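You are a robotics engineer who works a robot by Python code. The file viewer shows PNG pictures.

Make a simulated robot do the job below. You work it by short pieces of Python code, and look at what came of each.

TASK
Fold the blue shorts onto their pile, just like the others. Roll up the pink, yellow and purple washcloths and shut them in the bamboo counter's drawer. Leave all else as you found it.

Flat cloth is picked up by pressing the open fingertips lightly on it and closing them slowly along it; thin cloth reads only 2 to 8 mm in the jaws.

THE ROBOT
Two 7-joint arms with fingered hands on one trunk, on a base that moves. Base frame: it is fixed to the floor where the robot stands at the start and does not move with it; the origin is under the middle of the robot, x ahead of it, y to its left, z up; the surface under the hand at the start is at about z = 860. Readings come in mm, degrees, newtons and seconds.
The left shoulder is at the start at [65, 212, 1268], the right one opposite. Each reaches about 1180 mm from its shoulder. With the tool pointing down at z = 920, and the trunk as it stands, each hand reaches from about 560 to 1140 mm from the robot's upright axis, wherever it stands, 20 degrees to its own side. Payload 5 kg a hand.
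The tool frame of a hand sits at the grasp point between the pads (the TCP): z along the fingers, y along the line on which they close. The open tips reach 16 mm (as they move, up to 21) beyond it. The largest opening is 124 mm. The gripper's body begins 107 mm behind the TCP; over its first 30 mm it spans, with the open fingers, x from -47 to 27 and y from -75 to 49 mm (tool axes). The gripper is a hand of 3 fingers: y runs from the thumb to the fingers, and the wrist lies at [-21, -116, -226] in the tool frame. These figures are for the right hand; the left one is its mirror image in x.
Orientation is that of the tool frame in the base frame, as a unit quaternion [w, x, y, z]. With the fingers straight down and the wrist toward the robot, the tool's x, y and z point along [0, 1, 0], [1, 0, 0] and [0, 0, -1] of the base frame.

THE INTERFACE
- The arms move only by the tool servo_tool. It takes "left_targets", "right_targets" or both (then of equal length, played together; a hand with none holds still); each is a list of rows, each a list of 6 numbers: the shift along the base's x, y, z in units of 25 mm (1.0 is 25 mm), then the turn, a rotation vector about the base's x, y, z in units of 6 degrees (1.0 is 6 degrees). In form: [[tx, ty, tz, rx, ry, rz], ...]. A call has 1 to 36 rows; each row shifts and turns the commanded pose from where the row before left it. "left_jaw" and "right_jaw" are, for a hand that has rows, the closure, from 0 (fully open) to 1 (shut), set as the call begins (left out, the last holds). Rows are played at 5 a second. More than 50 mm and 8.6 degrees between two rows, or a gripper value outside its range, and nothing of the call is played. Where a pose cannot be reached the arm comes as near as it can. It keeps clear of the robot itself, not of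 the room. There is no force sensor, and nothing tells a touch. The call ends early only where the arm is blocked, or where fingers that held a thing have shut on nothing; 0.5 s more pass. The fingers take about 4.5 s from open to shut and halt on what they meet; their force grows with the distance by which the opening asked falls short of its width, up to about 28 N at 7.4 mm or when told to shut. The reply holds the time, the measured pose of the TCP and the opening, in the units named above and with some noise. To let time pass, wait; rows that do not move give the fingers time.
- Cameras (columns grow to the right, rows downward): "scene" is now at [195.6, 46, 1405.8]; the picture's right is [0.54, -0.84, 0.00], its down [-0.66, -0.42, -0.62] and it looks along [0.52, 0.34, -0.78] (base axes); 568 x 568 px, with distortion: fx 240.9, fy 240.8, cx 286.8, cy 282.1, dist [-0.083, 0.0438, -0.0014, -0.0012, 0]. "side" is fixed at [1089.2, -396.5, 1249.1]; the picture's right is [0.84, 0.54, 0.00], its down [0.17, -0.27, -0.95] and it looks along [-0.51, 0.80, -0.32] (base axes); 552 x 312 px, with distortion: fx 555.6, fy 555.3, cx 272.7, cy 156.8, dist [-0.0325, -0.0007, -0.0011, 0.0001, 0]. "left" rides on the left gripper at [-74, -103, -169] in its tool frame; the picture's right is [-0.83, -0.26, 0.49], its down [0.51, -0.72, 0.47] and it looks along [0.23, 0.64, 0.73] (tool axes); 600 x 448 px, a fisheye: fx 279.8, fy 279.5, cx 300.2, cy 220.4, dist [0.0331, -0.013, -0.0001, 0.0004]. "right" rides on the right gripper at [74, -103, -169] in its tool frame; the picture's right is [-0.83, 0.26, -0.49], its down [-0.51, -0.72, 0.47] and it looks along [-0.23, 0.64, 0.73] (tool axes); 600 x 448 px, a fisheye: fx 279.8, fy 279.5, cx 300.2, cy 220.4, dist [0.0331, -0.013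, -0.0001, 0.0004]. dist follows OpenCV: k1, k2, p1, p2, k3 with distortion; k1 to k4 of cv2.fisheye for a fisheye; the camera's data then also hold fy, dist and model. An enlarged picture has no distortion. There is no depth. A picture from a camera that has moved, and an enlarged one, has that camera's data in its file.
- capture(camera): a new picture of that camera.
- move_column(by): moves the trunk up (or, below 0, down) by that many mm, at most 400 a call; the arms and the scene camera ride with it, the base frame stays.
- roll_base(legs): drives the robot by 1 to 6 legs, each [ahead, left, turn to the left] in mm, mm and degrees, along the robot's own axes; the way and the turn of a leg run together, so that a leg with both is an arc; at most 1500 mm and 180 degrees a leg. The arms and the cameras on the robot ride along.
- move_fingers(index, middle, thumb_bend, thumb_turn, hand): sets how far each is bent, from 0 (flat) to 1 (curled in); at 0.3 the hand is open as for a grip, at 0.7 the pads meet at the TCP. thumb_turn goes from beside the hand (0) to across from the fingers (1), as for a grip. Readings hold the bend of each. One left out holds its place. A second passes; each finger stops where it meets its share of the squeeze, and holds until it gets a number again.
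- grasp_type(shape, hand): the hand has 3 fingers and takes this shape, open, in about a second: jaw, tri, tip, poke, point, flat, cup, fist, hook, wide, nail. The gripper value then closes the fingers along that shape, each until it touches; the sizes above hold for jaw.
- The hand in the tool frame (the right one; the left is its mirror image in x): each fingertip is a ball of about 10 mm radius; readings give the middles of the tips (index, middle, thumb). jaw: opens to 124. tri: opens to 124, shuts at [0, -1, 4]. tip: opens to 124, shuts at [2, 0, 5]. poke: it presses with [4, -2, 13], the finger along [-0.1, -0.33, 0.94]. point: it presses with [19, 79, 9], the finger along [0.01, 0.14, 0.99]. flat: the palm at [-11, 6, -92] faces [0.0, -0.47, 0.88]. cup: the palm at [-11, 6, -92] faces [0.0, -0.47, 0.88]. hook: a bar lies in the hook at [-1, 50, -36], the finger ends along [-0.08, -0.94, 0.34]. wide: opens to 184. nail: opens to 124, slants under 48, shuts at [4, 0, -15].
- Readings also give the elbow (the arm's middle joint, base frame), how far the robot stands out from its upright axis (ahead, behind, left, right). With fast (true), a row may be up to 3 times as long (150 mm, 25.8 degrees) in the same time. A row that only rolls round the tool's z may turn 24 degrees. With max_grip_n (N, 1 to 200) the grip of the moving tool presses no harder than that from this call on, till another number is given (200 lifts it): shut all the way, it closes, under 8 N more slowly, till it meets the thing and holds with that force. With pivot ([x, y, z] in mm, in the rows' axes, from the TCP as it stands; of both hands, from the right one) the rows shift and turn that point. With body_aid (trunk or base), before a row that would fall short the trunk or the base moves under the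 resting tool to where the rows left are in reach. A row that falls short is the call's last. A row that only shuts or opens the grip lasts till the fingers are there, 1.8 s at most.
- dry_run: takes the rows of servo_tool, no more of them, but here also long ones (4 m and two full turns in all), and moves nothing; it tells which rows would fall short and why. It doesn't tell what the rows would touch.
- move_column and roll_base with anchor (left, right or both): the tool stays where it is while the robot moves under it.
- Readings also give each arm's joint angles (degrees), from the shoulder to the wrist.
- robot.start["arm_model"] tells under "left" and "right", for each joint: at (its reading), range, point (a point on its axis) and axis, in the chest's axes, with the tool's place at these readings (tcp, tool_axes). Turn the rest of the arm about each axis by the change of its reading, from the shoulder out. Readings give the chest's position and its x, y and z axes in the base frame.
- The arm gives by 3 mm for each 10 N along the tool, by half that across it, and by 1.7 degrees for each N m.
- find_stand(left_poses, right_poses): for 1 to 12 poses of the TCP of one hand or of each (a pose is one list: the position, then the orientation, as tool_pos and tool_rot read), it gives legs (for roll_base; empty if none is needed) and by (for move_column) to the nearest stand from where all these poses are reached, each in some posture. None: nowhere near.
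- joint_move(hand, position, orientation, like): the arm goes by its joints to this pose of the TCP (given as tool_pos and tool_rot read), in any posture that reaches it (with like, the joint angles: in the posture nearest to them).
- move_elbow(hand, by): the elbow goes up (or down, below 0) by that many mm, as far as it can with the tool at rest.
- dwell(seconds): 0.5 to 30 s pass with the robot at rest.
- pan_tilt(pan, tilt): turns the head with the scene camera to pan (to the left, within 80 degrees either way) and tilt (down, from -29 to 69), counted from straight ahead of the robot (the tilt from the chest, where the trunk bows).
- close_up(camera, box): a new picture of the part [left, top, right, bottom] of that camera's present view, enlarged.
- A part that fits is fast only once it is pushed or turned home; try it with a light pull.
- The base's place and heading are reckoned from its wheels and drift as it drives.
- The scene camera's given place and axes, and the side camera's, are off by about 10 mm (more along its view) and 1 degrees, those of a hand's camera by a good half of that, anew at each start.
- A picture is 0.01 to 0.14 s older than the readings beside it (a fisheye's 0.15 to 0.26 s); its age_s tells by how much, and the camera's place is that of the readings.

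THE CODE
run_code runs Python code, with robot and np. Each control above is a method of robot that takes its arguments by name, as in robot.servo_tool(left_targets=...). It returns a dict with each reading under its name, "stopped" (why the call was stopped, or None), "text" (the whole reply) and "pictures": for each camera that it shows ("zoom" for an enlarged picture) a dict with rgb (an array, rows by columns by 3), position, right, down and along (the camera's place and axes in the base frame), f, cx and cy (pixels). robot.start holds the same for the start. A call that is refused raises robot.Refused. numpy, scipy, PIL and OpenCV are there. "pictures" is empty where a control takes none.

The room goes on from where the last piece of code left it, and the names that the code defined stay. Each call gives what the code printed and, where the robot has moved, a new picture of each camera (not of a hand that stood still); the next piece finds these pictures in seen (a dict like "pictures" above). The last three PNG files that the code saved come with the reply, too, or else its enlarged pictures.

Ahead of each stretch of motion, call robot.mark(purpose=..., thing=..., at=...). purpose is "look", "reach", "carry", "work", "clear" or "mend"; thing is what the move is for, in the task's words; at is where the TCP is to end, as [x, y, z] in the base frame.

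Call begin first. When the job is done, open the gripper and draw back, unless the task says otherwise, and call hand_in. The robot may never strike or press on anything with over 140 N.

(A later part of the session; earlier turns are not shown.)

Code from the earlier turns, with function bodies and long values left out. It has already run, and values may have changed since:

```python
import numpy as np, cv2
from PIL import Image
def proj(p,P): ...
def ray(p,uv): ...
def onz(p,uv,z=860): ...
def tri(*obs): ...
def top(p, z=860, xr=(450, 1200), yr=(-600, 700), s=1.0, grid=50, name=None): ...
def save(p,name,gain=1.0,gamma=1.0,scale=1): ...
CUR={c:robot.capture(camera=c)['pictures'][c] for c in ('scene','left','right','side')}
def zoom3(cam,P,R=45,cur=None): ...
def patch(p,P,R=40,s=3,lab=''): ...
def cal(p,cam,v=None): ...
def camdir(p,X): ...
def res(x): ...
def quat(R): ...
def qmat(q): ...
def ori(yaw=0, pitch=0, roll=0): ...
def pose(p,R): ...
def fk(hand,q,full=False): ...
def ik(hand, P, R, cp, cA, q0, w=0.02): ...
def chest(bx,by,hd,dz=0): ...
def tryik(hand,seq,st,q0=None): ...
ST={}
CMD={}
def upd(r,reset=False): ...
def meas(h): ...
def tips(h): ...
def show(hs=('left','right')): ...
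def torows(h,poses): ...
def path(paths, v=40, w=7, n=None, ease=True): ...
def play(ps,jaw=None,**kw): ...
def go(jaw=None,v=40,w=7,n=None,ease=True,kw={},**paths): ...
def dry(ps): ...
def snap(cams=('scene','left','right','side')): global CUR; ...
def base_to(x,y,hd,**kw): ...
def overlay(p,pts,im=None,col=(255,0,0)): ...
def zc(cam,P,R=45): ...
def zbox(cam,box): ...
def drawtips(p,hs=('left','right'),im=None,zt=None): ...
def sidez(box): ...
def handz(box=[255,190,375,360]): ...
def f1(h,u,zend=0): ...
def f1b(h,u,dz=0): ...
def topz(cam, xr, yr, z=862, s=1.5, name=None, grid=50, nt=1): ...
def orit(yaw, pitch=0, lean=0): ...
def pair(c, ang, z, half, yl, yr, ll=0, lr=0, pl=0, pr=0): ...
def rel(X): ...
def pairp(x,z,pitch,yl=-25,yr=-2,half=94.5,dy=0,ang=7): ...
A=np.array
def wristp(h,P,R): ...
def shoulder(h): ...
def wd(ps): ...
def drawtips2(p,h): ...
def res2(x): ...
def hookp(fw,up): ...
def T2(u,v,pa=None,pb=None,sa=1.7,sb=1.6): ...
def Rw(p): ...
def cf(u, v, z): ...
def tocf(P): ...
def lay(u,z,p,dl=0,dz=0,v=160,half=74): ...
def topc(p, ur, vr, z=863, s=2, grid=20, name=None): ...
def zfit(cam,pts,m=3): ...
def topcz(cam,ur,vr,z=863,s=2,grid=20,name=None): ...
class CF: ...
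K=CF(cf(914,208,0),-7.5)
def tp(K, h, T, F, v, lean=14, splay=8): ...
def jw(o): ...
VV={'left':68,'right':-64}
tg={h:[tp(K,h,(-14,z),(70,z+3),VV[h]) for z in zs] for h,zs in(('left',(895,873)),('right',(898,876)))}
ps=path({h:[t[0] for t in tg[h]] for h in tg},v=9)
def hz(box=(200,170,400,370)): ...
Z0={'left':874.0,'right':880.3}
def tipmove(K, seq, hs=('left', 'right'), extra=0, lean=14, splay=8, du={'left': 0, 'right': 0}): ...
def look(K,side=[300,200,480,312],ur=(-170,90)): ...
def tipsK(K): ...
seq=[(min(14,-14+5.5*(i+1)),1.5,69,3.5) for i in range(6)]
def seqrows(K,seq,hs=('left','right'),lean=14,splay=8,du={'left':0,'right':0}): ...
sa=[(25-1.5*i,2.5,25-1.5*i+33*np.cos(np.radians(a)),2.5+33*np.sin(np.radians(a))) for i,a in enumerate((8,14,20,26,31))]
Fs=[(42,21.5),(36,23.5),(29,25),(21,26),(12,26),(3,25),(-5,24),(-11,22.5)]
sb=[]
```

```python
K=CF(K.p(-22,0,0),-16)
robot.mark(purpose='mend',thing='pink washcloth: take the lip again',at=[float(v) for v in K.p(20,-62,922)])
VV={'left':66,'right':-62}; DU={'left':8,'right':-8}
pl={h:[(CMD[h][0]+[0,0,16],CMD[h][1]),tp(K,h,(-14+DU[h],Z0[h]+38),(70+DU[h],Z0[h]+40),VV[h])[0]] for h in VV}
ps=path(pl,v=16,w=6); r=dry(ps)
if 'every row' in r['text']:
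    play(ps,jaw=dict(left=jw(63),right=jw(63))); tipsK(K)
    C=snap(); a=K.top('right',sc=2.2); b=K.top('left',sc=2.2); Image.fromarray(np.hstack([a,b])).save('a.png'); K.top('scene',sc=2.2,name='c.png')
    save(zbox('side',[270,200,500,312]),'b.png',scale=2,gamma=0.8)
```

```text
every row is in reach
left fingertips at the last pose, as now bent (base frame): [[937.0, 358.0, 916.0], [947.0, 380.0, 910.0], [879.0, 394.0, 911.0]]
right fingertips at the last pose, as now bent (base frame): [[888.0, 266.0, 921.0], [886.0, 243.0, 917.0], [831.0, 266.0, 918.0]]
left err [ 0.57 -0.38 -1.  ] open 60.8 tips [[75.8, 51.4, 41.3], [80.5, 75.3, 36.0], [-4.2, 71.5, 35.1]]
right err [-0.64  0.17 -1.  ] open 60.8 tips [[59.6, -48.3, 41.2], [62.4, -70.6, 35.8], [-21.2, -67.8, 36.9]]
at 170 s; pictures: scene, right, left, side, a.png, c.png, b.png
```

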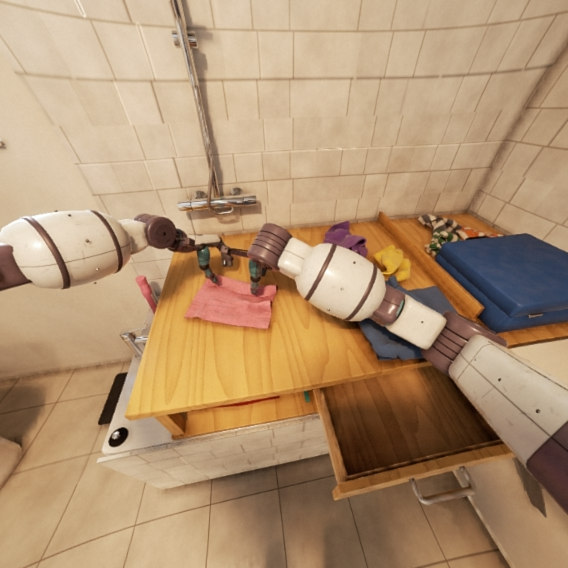

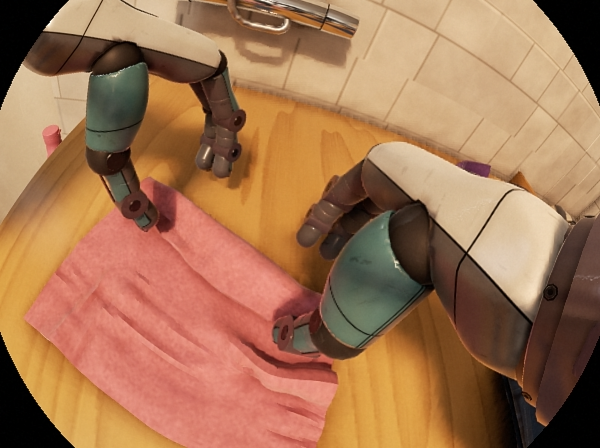

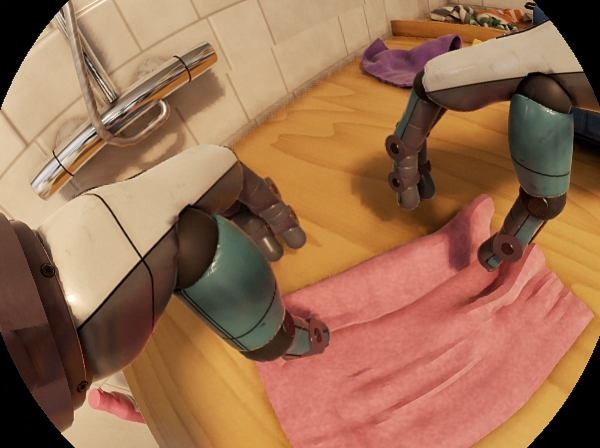

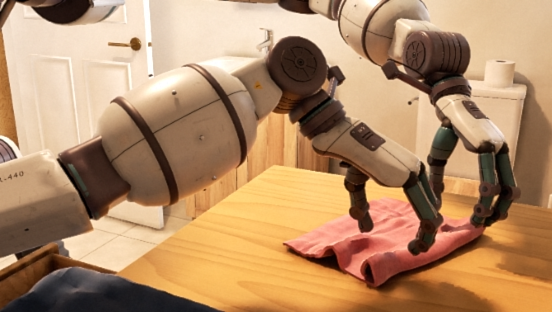

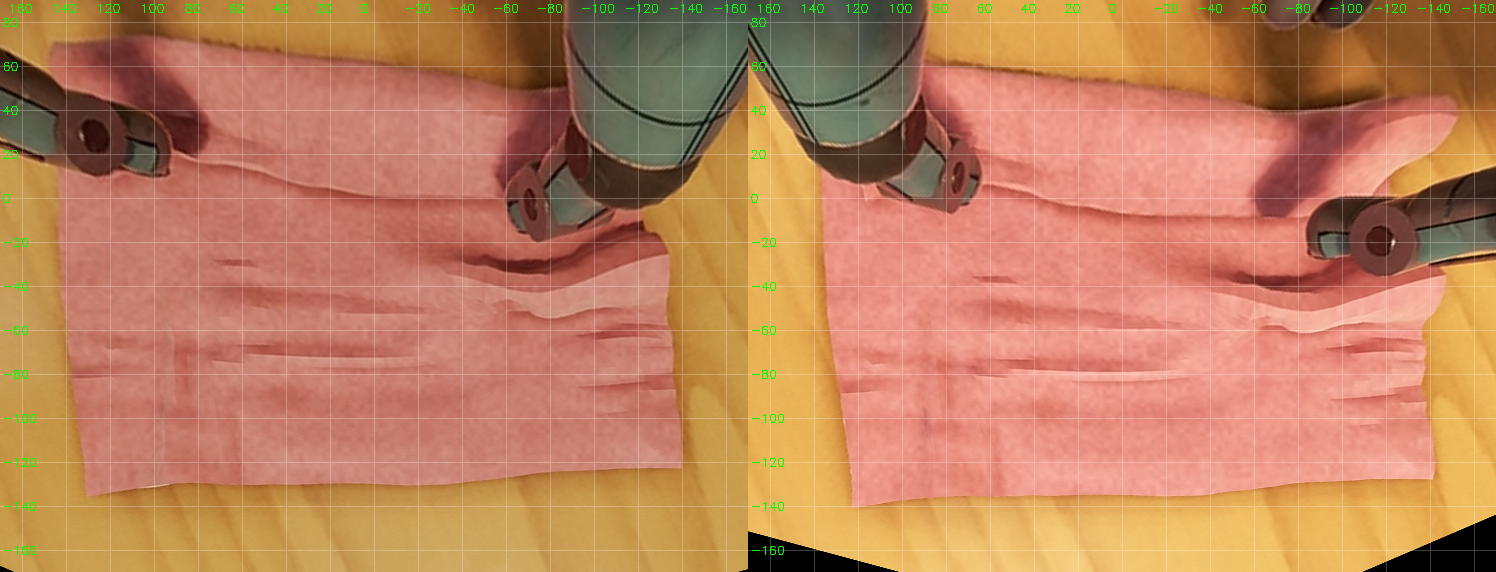

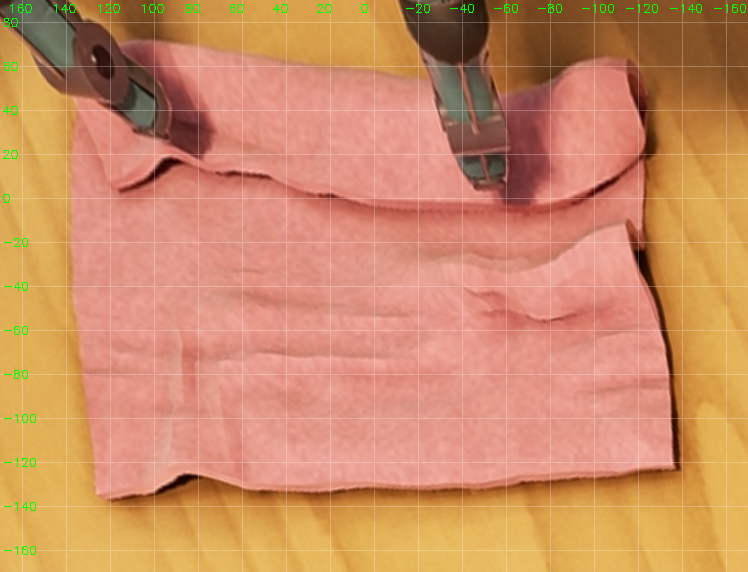

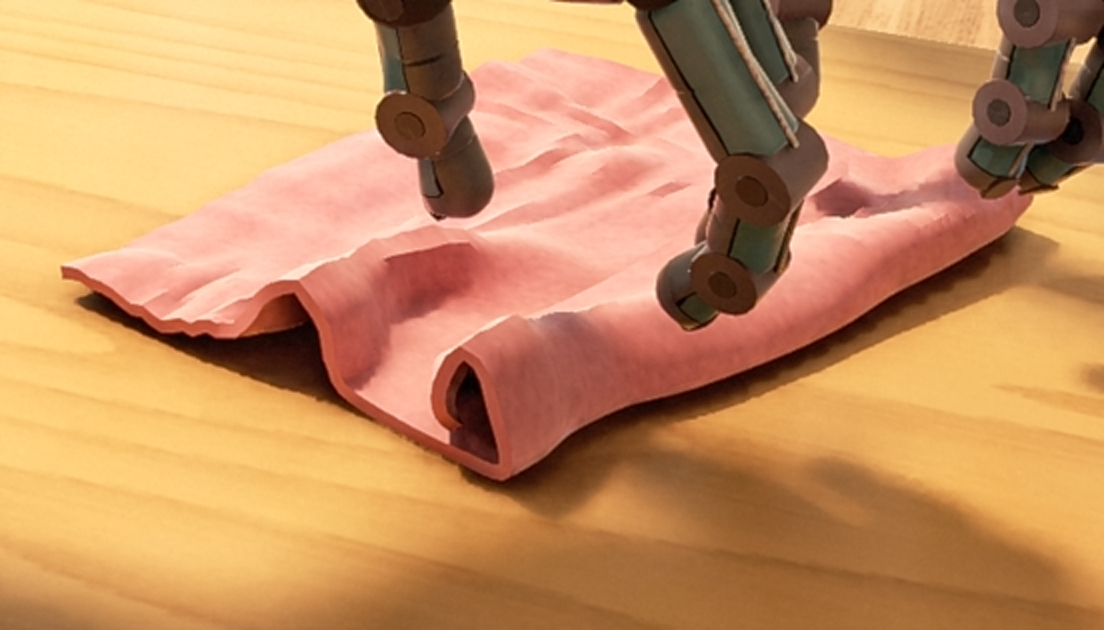

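```python
import inspect
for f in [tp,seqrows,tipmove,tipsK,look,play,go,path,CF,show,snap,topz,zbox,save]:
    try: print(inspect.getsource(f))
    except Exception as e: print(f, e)
look(K); show(['left','right']); tipsK(K)
```

```text
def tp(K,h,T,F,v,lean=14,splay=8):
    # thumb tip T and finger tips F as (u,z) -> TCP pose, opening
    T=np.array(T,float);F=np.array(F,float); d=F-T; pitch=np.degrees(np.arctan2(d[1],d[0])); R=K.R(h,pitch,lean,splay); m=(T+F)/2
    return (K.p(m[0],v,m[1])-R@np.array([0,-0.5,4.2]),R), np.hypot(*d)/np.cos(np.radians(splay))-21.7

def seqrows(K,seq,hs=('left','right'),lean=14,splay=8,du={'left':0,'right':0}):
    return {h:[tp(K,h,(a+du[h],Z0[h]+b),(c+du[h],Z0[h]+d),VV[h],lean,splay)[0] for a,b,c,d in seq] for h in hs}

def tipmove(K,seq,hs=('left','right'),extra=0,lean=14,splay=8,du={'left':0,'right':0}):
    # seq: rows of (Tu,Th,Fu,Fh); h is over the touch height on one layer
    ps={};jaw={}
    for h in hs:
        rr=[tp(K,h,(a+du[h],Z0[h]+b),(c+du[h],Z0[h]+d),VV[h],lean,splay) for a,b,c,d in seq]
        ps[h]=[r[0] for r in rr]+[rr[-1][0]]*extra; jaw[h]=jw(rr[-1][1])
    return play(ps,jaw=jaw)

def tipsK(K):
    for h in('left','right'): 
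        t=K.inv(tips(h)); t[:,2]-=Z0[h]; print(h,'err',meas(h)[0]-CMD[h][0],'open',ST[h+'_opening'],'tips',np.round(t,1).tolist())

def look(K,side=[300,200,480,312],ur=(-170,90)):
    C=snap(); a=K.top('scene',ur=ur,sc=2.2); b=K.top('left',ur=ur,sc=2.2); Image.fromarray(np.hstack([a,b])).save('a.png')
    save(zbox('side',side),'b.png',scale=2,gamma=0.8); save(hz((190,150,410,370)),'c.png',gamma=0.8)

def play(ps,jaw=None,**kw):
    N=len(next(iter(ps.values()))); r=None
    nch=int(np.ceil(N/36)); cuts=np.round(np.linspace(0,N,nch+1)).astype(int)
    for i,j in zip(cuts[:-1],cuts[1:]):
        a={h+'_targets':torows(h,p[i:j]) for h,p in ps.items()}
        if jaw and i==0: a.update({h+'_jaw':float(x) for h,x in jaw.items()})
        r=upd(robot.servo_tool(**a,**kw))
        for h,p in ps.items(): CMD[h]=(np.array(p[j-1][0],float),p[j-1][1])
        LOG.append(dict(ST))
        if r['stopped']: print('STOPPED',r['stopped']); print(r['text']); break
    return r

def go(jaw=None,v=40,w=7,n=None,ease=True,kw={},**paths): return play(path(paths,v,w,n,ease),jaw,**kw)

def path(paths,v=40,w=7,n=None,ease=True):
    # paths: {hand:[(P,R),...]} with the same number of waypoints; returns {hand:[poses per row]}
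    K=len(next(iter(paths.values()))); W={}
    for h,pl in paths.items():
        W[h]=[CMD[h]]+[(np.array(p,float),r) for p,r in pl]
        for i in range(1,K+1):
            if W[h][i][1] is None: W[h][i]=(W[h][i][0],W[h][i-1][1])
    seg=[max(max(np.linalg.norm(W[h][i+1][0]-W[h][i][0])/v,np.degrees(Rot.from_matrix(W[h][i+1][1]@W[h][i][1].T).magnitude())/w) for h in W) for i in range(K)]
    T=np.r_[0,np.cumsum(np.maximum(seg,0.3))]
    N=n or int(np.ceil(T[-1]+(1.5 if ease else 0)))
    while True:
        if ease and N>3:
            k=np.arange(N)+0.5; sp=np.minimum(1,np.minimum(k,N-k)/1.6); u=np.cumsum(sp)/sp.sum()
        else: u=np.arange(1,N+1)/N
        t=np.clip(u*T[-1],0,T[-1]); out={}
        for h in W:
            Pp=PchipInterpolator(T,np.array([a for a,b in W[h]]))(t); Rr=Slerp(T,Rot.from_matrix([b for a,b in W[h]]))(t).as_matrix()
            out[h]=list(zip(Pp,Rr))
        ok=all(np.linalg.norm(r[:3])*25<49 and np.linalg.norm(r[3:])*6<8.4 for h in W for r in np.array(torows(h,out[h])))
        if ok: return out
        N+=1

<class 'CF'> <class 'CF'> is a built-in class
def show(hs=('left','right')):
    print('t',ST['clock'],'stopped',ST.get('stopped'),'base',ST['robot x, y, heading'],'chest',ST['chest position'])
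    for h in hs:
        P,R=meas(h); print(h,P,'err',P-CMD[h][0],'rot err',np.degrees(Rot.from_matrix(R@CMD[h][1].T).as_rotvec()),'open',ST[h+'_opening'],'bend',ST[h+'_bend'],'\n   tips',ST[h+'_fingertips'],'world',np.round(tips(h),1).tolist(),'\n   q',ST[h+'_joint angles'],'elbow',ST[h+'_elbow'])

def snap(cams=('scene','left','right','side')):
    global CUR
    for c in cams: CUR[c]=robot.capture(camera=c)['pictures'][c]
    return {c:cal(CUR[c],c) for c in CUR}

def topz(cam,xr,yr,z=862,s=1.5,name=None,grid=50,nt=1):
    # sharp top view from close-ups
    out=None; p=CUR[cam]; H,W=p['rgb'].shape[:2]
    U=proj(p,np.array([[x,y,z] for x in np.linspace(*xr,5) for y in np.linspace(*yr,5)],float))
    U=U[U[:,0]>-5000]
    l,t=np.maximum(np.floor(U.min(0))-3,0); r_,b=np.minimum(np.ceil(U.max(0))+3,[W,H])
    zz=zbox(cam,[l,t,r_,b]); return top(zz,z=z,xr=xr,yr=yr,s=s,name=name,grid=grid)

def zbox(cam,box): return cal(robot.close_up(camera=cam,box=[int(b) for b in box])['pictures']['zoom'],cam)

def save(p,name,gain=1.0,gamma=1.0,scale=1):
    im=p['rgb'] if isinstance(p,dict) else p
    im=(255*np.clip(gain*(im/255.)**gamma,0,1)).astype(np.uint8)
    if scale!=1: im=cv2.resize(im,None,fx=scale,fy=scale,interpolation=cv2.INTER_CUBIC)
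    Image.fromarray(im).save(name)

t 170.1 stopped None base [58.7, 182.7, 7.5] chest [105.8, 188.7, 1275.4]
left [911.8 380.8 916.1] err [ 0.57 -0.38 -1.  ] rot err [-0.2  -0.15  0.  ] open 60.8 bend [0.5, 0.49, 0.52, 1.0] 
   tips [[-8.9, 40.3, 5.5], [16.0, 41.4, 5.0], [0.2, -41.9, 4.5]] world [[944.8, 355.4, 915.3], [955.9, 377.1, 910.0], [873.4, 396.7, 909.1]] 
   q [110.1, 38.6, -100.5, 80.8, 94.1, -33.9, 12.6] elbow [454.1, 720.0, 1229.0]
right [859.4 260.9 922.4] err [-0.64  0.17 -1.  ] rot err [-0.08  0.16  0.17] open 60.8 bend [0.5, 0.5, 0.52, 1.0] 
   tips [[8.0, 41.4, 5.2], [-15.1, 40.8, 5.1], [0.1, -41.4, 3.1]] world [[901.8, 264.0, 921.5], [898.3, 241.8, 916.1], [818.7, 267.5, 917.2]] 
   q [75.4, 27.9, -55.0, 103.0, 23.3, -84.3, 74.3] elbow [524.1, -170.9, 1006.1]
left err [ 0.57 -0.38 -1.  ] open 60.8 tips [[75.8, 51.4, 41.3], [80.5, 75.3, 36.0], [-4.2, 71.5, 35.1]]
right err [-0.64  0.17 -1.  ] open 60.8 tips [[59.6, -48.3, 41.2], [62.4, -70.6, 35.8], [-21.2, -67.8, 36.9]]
at 170 s; pictures: a.png, b.png, c.png
```

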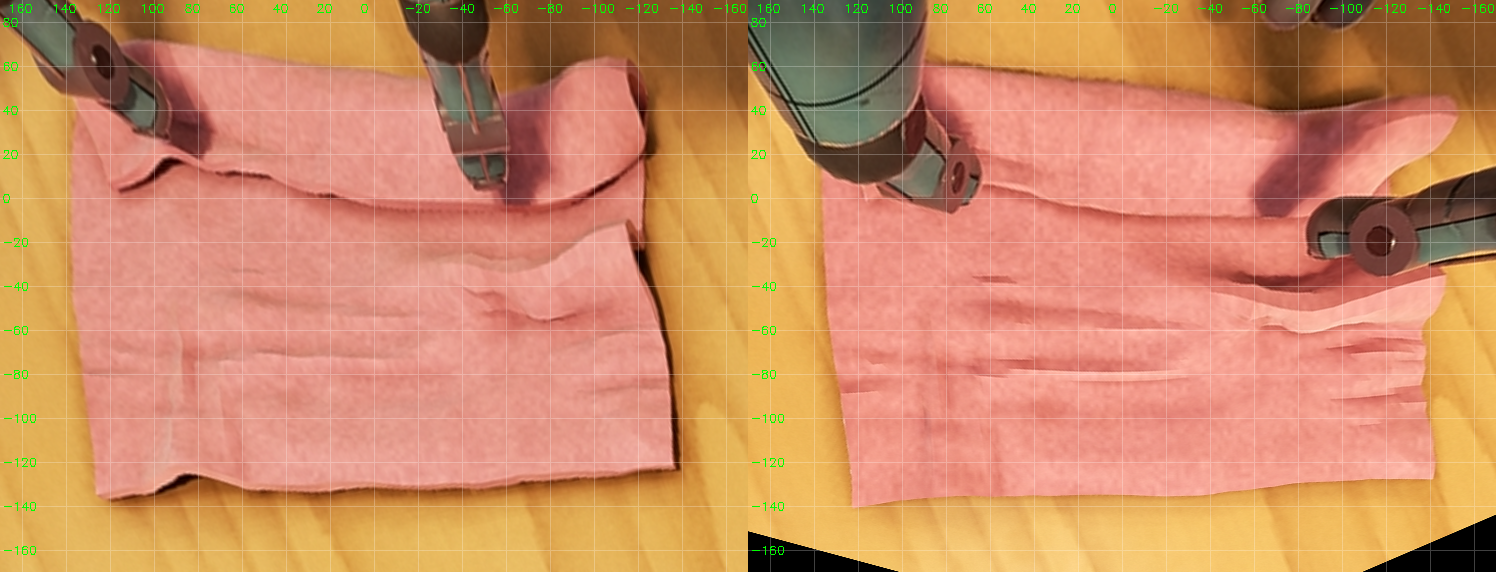

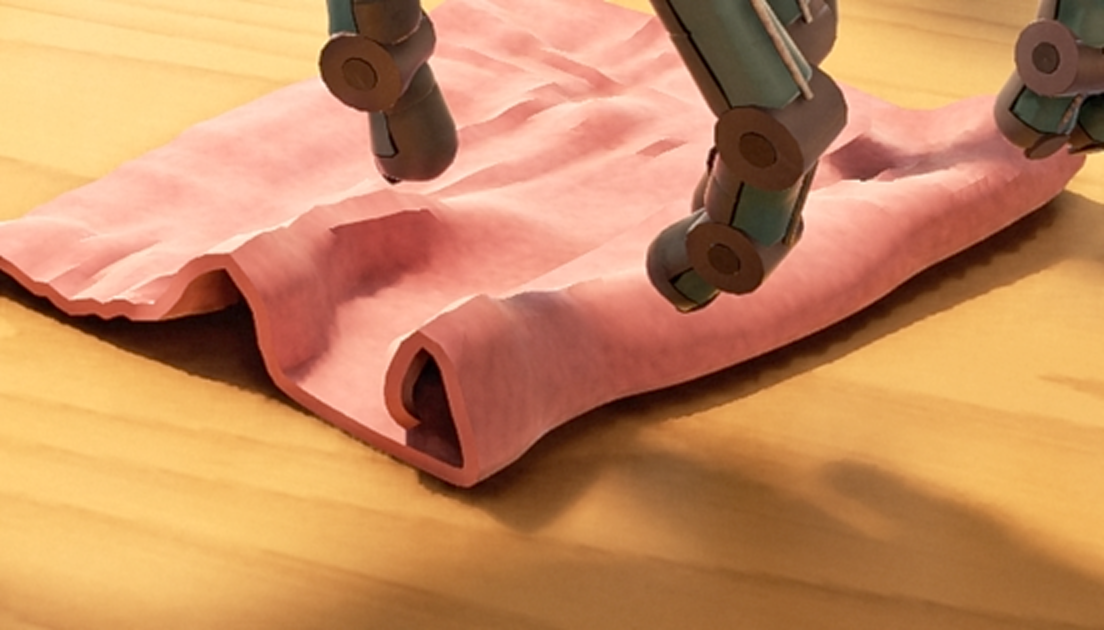

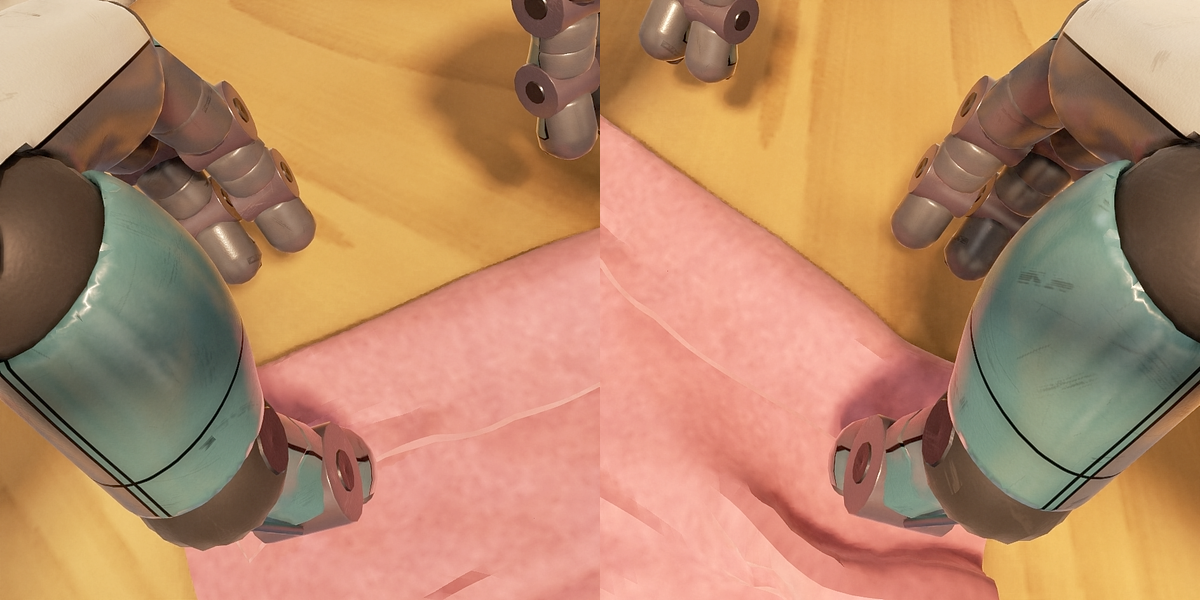

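```python
save(CUR['scene'],'a.png',scale=2); save(CUR['side'],'b.png',scale=2)
print(K.__dict__)
```

```text
{'O': array([857.79, 326.86,   0.  ]), 'yaw': -16, 'u': array([ 0.96, -0.28,  0.  ]), 'v': array([0.28, 0.96, 0.  ])}
at 170 s; pictures: a.png, b.png
```

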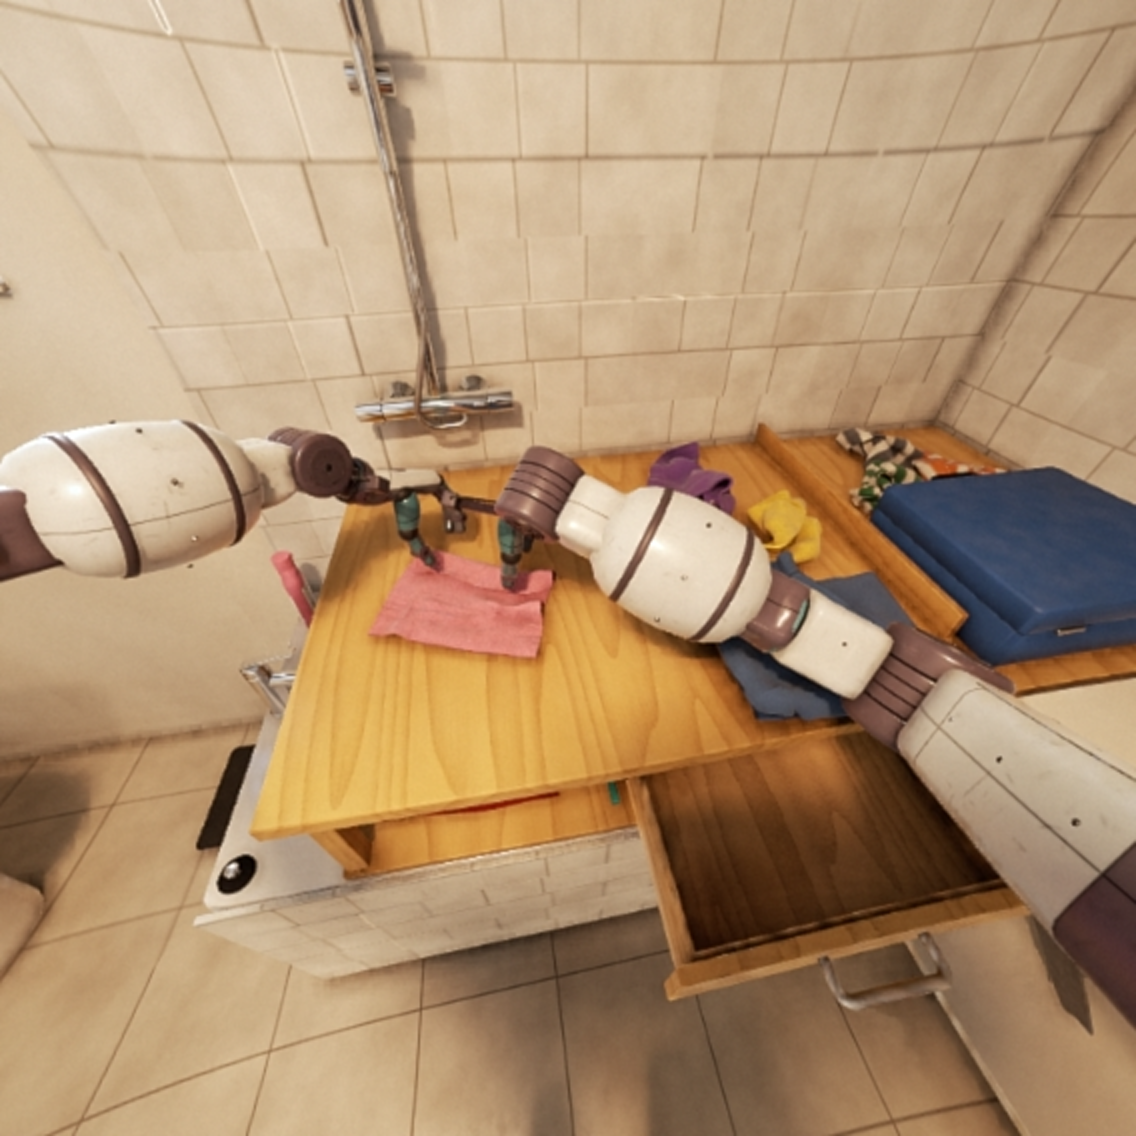

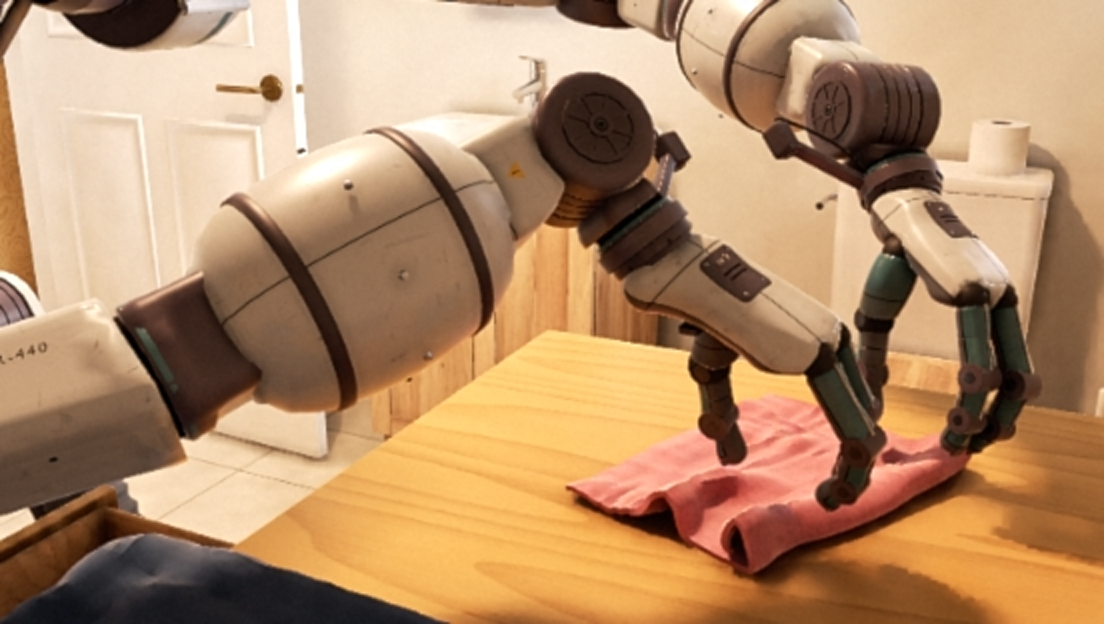

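```python
robot.mark(purpose='work',thing='pink washcloth',at=K.p(55,0,880).tolist())
r=tipmove(K,[(-12,28,70,27),(-12,16,70,14),(-12,6,70,4),(-12,1.8,70,-0.5),(-12,1.5,70,-1)],du=DU)
n=10
seq=[(-12+(50*(i+1)/n),1.5,70-3*(i+1)/n,0.0) for i in range(n)]
ps=seqrows(K,seq,du=DU)
ps={h:p+[p[-1]]*3 for h,p in ps.items()}
r=play(ps,jaw={'left':1.0,'right':1.0},max_grip_n=200)
tipsK(K); look(K)
```

```text
left err [ 0.13 -1.04 -0.91] open 0.0 tips [[66.2, 55.3, 1.0], [69.4, 78.5, -4.3], [44.7, 66.6, -0.5]]
right err [-0.69  0.01  0.39] open 0.0 tips [[45.9, -53.4, 2.1], [52.2, -76.4, -4.0], [22.3, -64.8, 0.0]]
at 175 s; pictures: scene, right, left, side, a.png, b.png, c.png
```

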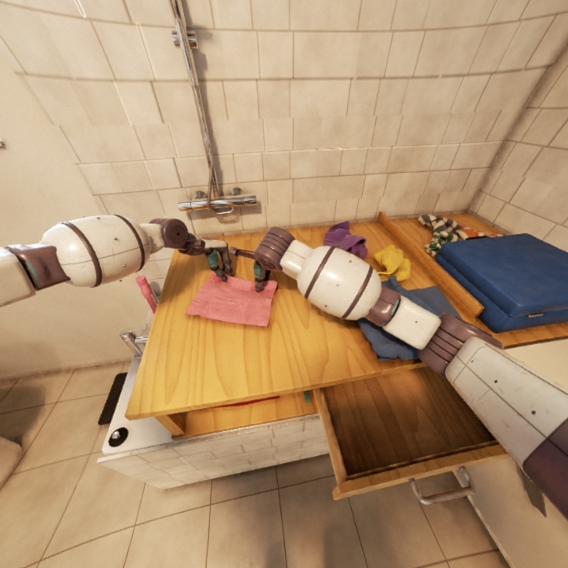

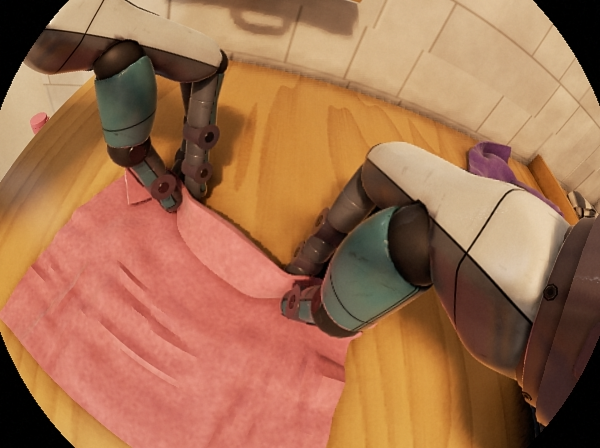

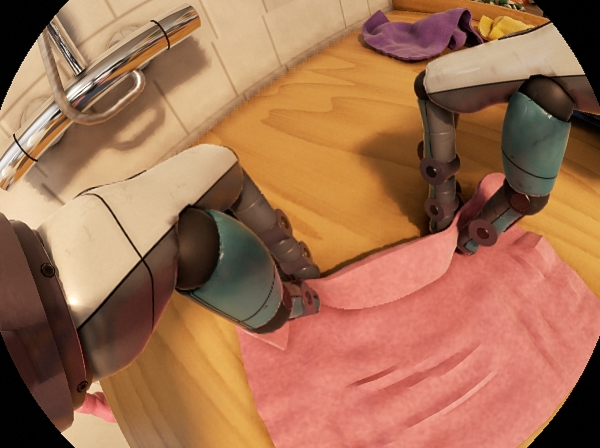

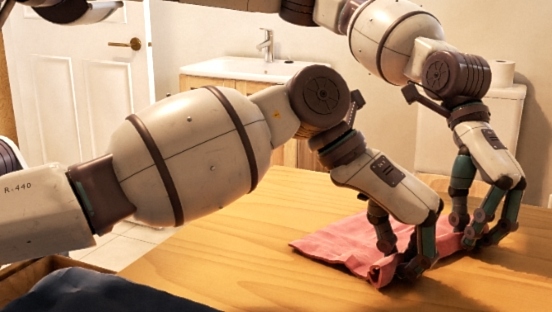

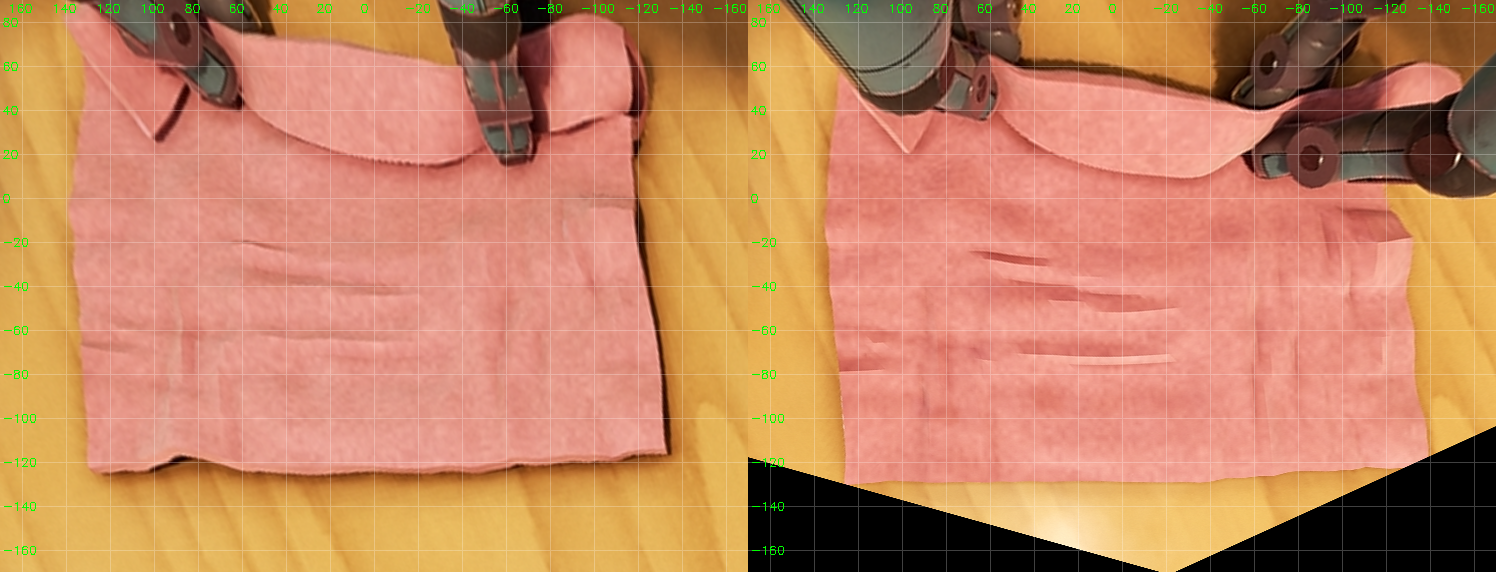

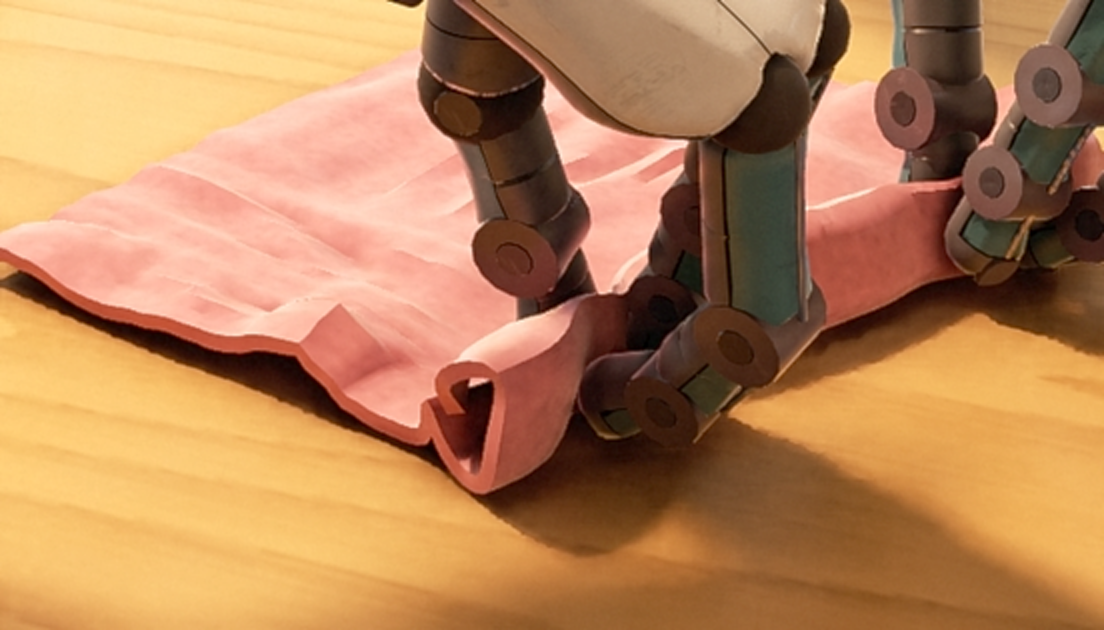

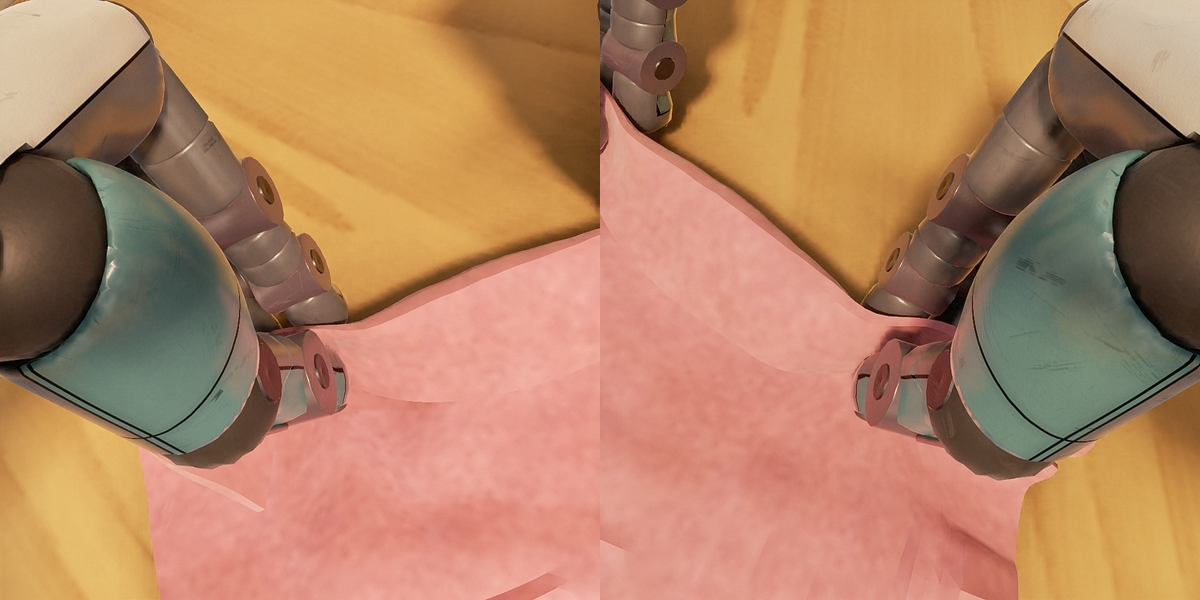

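```python
TH=A([0,-14,4.5])
def thpose(K,h,u,hh,pitch,v=None,lean=14,splay=8,th=TH):
    R=K.R(h,pitch,lean,splay); return (K.p(u,(VT[h] if v is None else v),Z0[h]+hh)-R@th,R)
VT={h:K.inv(CMD[h][0]+CMD[h][1]@TH)[1] for h in VV}; UT={h:K.inv(CMD[h][0]+CMD[h][1]@TH)[0] for h in VV}
print(VT,UT)
wp=[(5,16,10),(3,30,30),(-10,33,48)]
sk={'left':-5,'right':3}
ps=path({h:[thpose(K,h,UT[h]+a+sk[h]*(i+1)/3,b,c) for i,(a,b,c) in enumerate(wp)] for h in VV},v=12,w=6)
print(len(ps['left']),wd(ps)); d=dry(ps); print(d['text'][:300])
if 'every row' in d['text']:
    robot.mark(purpose='work',thing='pink washcloth',at=ps['right'][-1][0].tolist())
    play(ps); tipsK(K); show(); look(K,side=[300,190,480,302])
```

```text
{'left': np.float64(67.8), 'right': np.float64(-63.8)} {'left': np.float64(47.1), 'right': np.float64(31.1)}
10 {'left': [784, 768, 752, 737, 724, 713, 705, 699, 695, 695], 'right': [664, 651, 638, 626, 617, 610, 606, 604, 604, 605]}
every row is in reach
left fingertips at the last pose, as now bent (base frame): [[915.0, 368.0, 921.0], [926.0, 389.0, 921.0], [906.0, 383.0, 905.0]]
right fingertips at the last pose, as now bent (base frame): [[875.0, 267.0, 926.0], [875.0, 243.0, 926.0], [859.0, 261.0, 908.0]]
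every row is in reach
left fingertips at the last pose, as now bent (base frame): [[915.0, 368.0, 921.0], [926.0, 389.0, 921.0], [906.0, 383.0, 905.0]]
right fingertips at the last pose, as now bent (base frame): [[875.0, 267.0, 926.0], [875.0, 243.0, 926.0], [859.0, 261.0, 908.0]]
left err [-0.07 -0.25 -0.64] open 0.0 tips [[43.5, 55.6, 47.9], [49.1, 79.2, 46.7], [31.9, 67.1, 32.2]]
right err [-0.85  0.41 -0.84] open 0.0 tips [[35.3, -52.4, 46.3], [40.1, -76.1, 45.2], [21.2, -63.2, 31.2]]
t 177.4 stopped None base [58.7, 182.7, 7.5] chest [106.2, 188.8, 1274.8]
left [912.5 380.6 919.9] err [-0.07 -0.25 -0.64] rot err [0.03 0.16 0.02] open 0.0 bend [0.67, 0.71, 0.69, 1.0] 
   tips [[-9.3, 6.7, 5.5], [15.0, 6.2, 4.6], [-0.5, -14.2, 4.6]] world [[914.9, 368.3, 921.9], [926.8, 389.5, 920.7], [906.9, 382.5, 906.2]] 
   q [69.5, 43.6, -59.2, 91.3, 31.5, -1.0, 30.7] elbow [328.0, 741.2, 1018.1]
right [868.2 258.5 926. ] err [-0.85  0.41 -0.84] rot err [-0.11  0.19  0.18] open 0.0 bend [0.68, 0.71, 0.67, 1.0] 
   tips [[8.3, 6.0, 6.8], [-15.8, 5.0, 5.2], [0.9, -15.9, 3.9]] world [[877.3, 266.8, 926.6], [875.4, 242.7, 925.5], [860.8, 260.2, 911.5]] 
   q [68.8, 29.7, -69.6, 107.2, -33.5, -75.9, 86.5] elbow [484.2, -185.9, 963.9]
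at 177 s; pictures: scene, right, left, side, a.png, b.png, c.png
```

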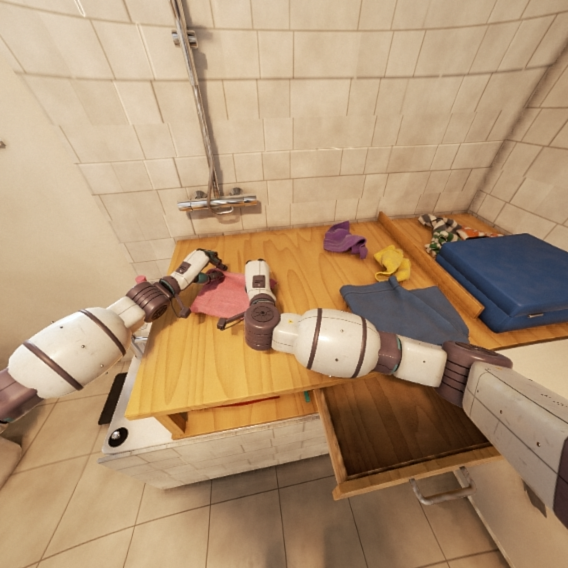

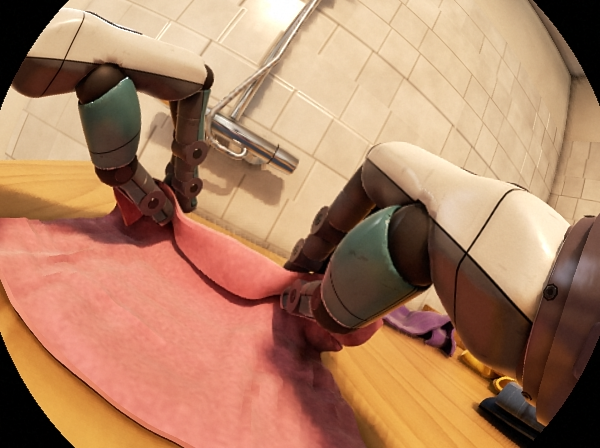

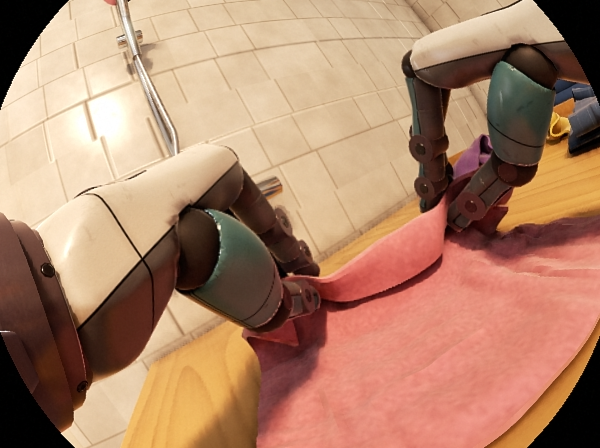

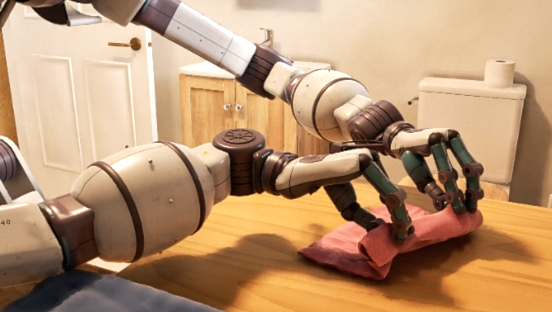

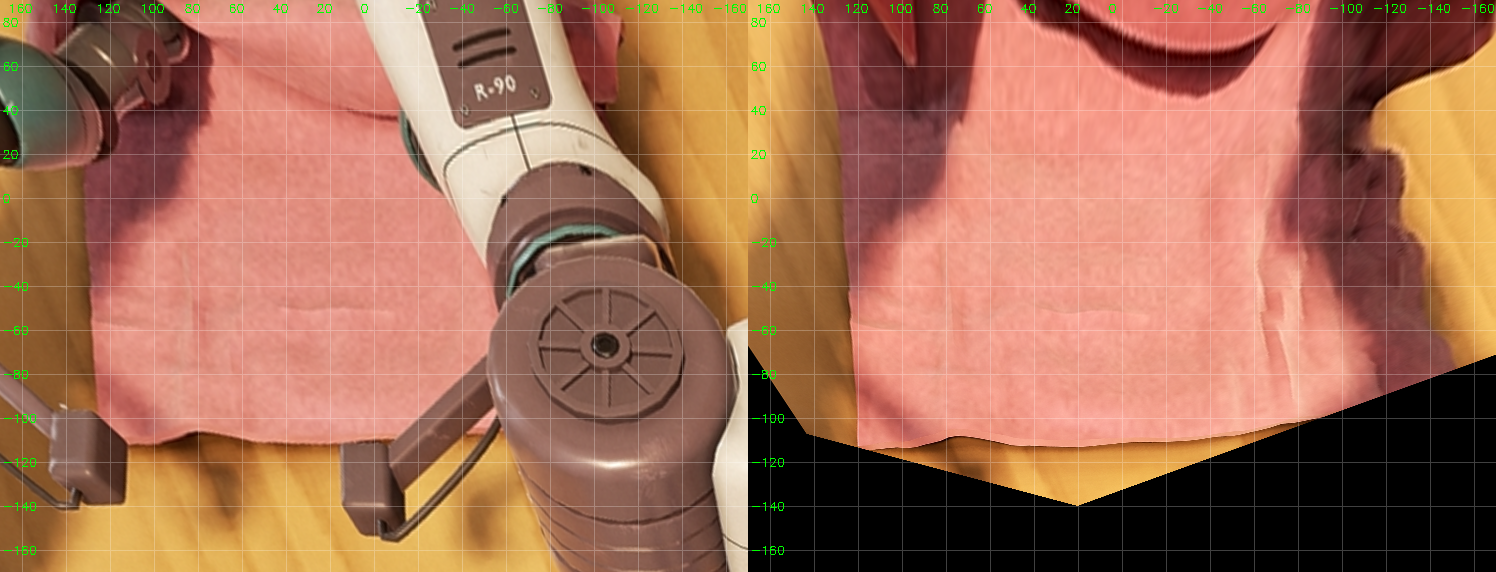

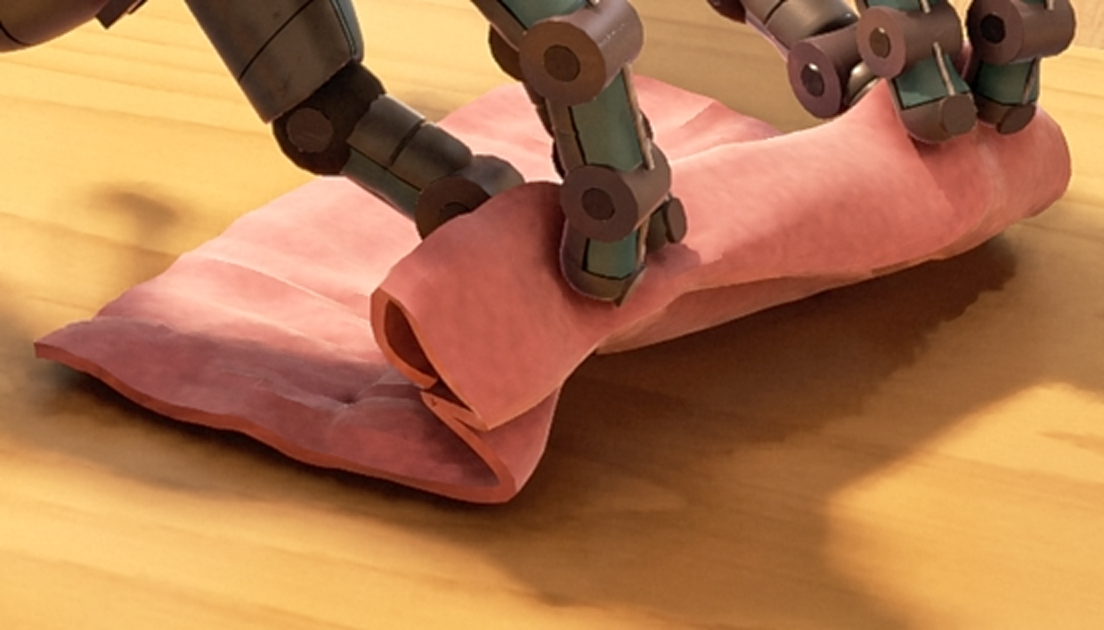

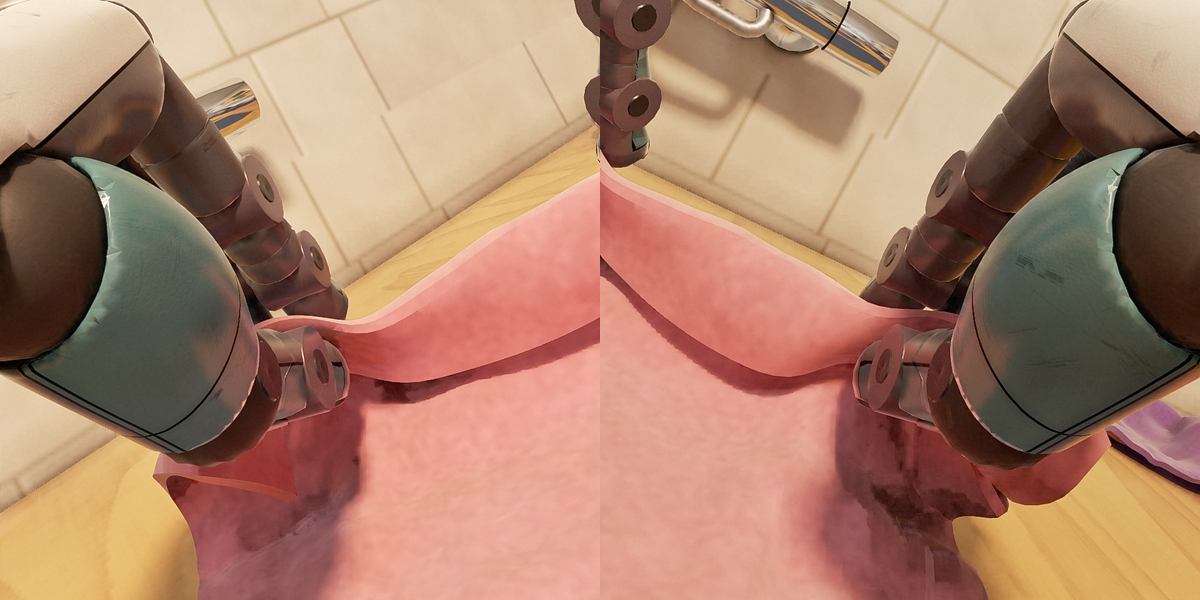

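```python
def grid_img(p,step=50):
    im=p['rgb'].copy()
    for x in range(0,im.shape[1],step): cv2.line(im,(x,0),(x,im.shape[0]),(255,255,255),1) if x%100==0 else None; cv2.putText(im,str(x),(x+2,12),0,0.4,(0,255,0),1) if x%100==0 else None
    for y in range(0,im.shape[0],100): cv2.line(im,(0,y),(im.shape[1],y),(255,255,255),1); cv2.putText(im,str(y),(2,y+12),0,0.4,(0,255,0),1)
    return im
def vplane(K,p,v,ur=(-60,100),zr=(850,940),sc=5,grid=10):
    U,Z=np.meshgrid(np.arange(ur[0],ur[1],1/sc),np.arange(zr[1],zr[0],-1/sc))
    P=K.O+U[...,None]*K.u+v*K.v+Z[...,None]*A([0,0,1.])
    uv=proj(p,P.reshape(-1,3)).reshape(*U.shape,2).astype(np.float32)
    im=cv2.remap(p['rgb'],uv[...,0],uv[...,1],cv2.INTER_CUBIC); o=im.copy()
    for u in range(int(np.ceil(ur[0]/grid)*grid),int(ur[1]),grid):
        x=int((u-ur[0])*sc); cv2.line(o,(x,0),(x,o.shape[0]),(255,255,255),1)
    for z in range(int(np.ceil(zr[0]/grid)*grid),int(zr[1]),grid):
        y=int((zr[1]-z)*sc); cv2.line(o,(0,y),(o.shape[1],y),(255,255,255),1)
    im=cv2.addWeighted(im,0.8,o,0.2,0)
    for u in range(int(np.ceil(ur[0]/20)*20),int(ur[1]),20): cv2.putText(im,str(u),(int((u-ur[0])*sc)+2,12),0,0.4,(0,255,0),1)
    for z in range(int(np.ceil(zr[0]/20)*20),int(zr[1]),20): cv2.putText(im,str(z),(2,int((zr[1]-z)*sc)-2),0,0.4,(0,255,0),1)
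    return im
def vsec(K,cam,v,ur=(-60,100),zr=(850,940),sc=5):
    p=zfit(cam,[K.p(u,v,z) for u in ur for z in zr]); return vplane(K,p,v,ur,zr,sc)
a=vsec(K,'left',0,(-30,90)); b=vsec(K,'right',0,(-30,90))
Image.fromarray(np.hstack([a,b,(a*0.5+b*0.5).astype(np.uint8)])).save('a.png')
Image.fromarray(vsec(K,'side',-122,(-130,90))).save('b.png')
```

```text
at 177 s; pictures: a.png, b.png
```

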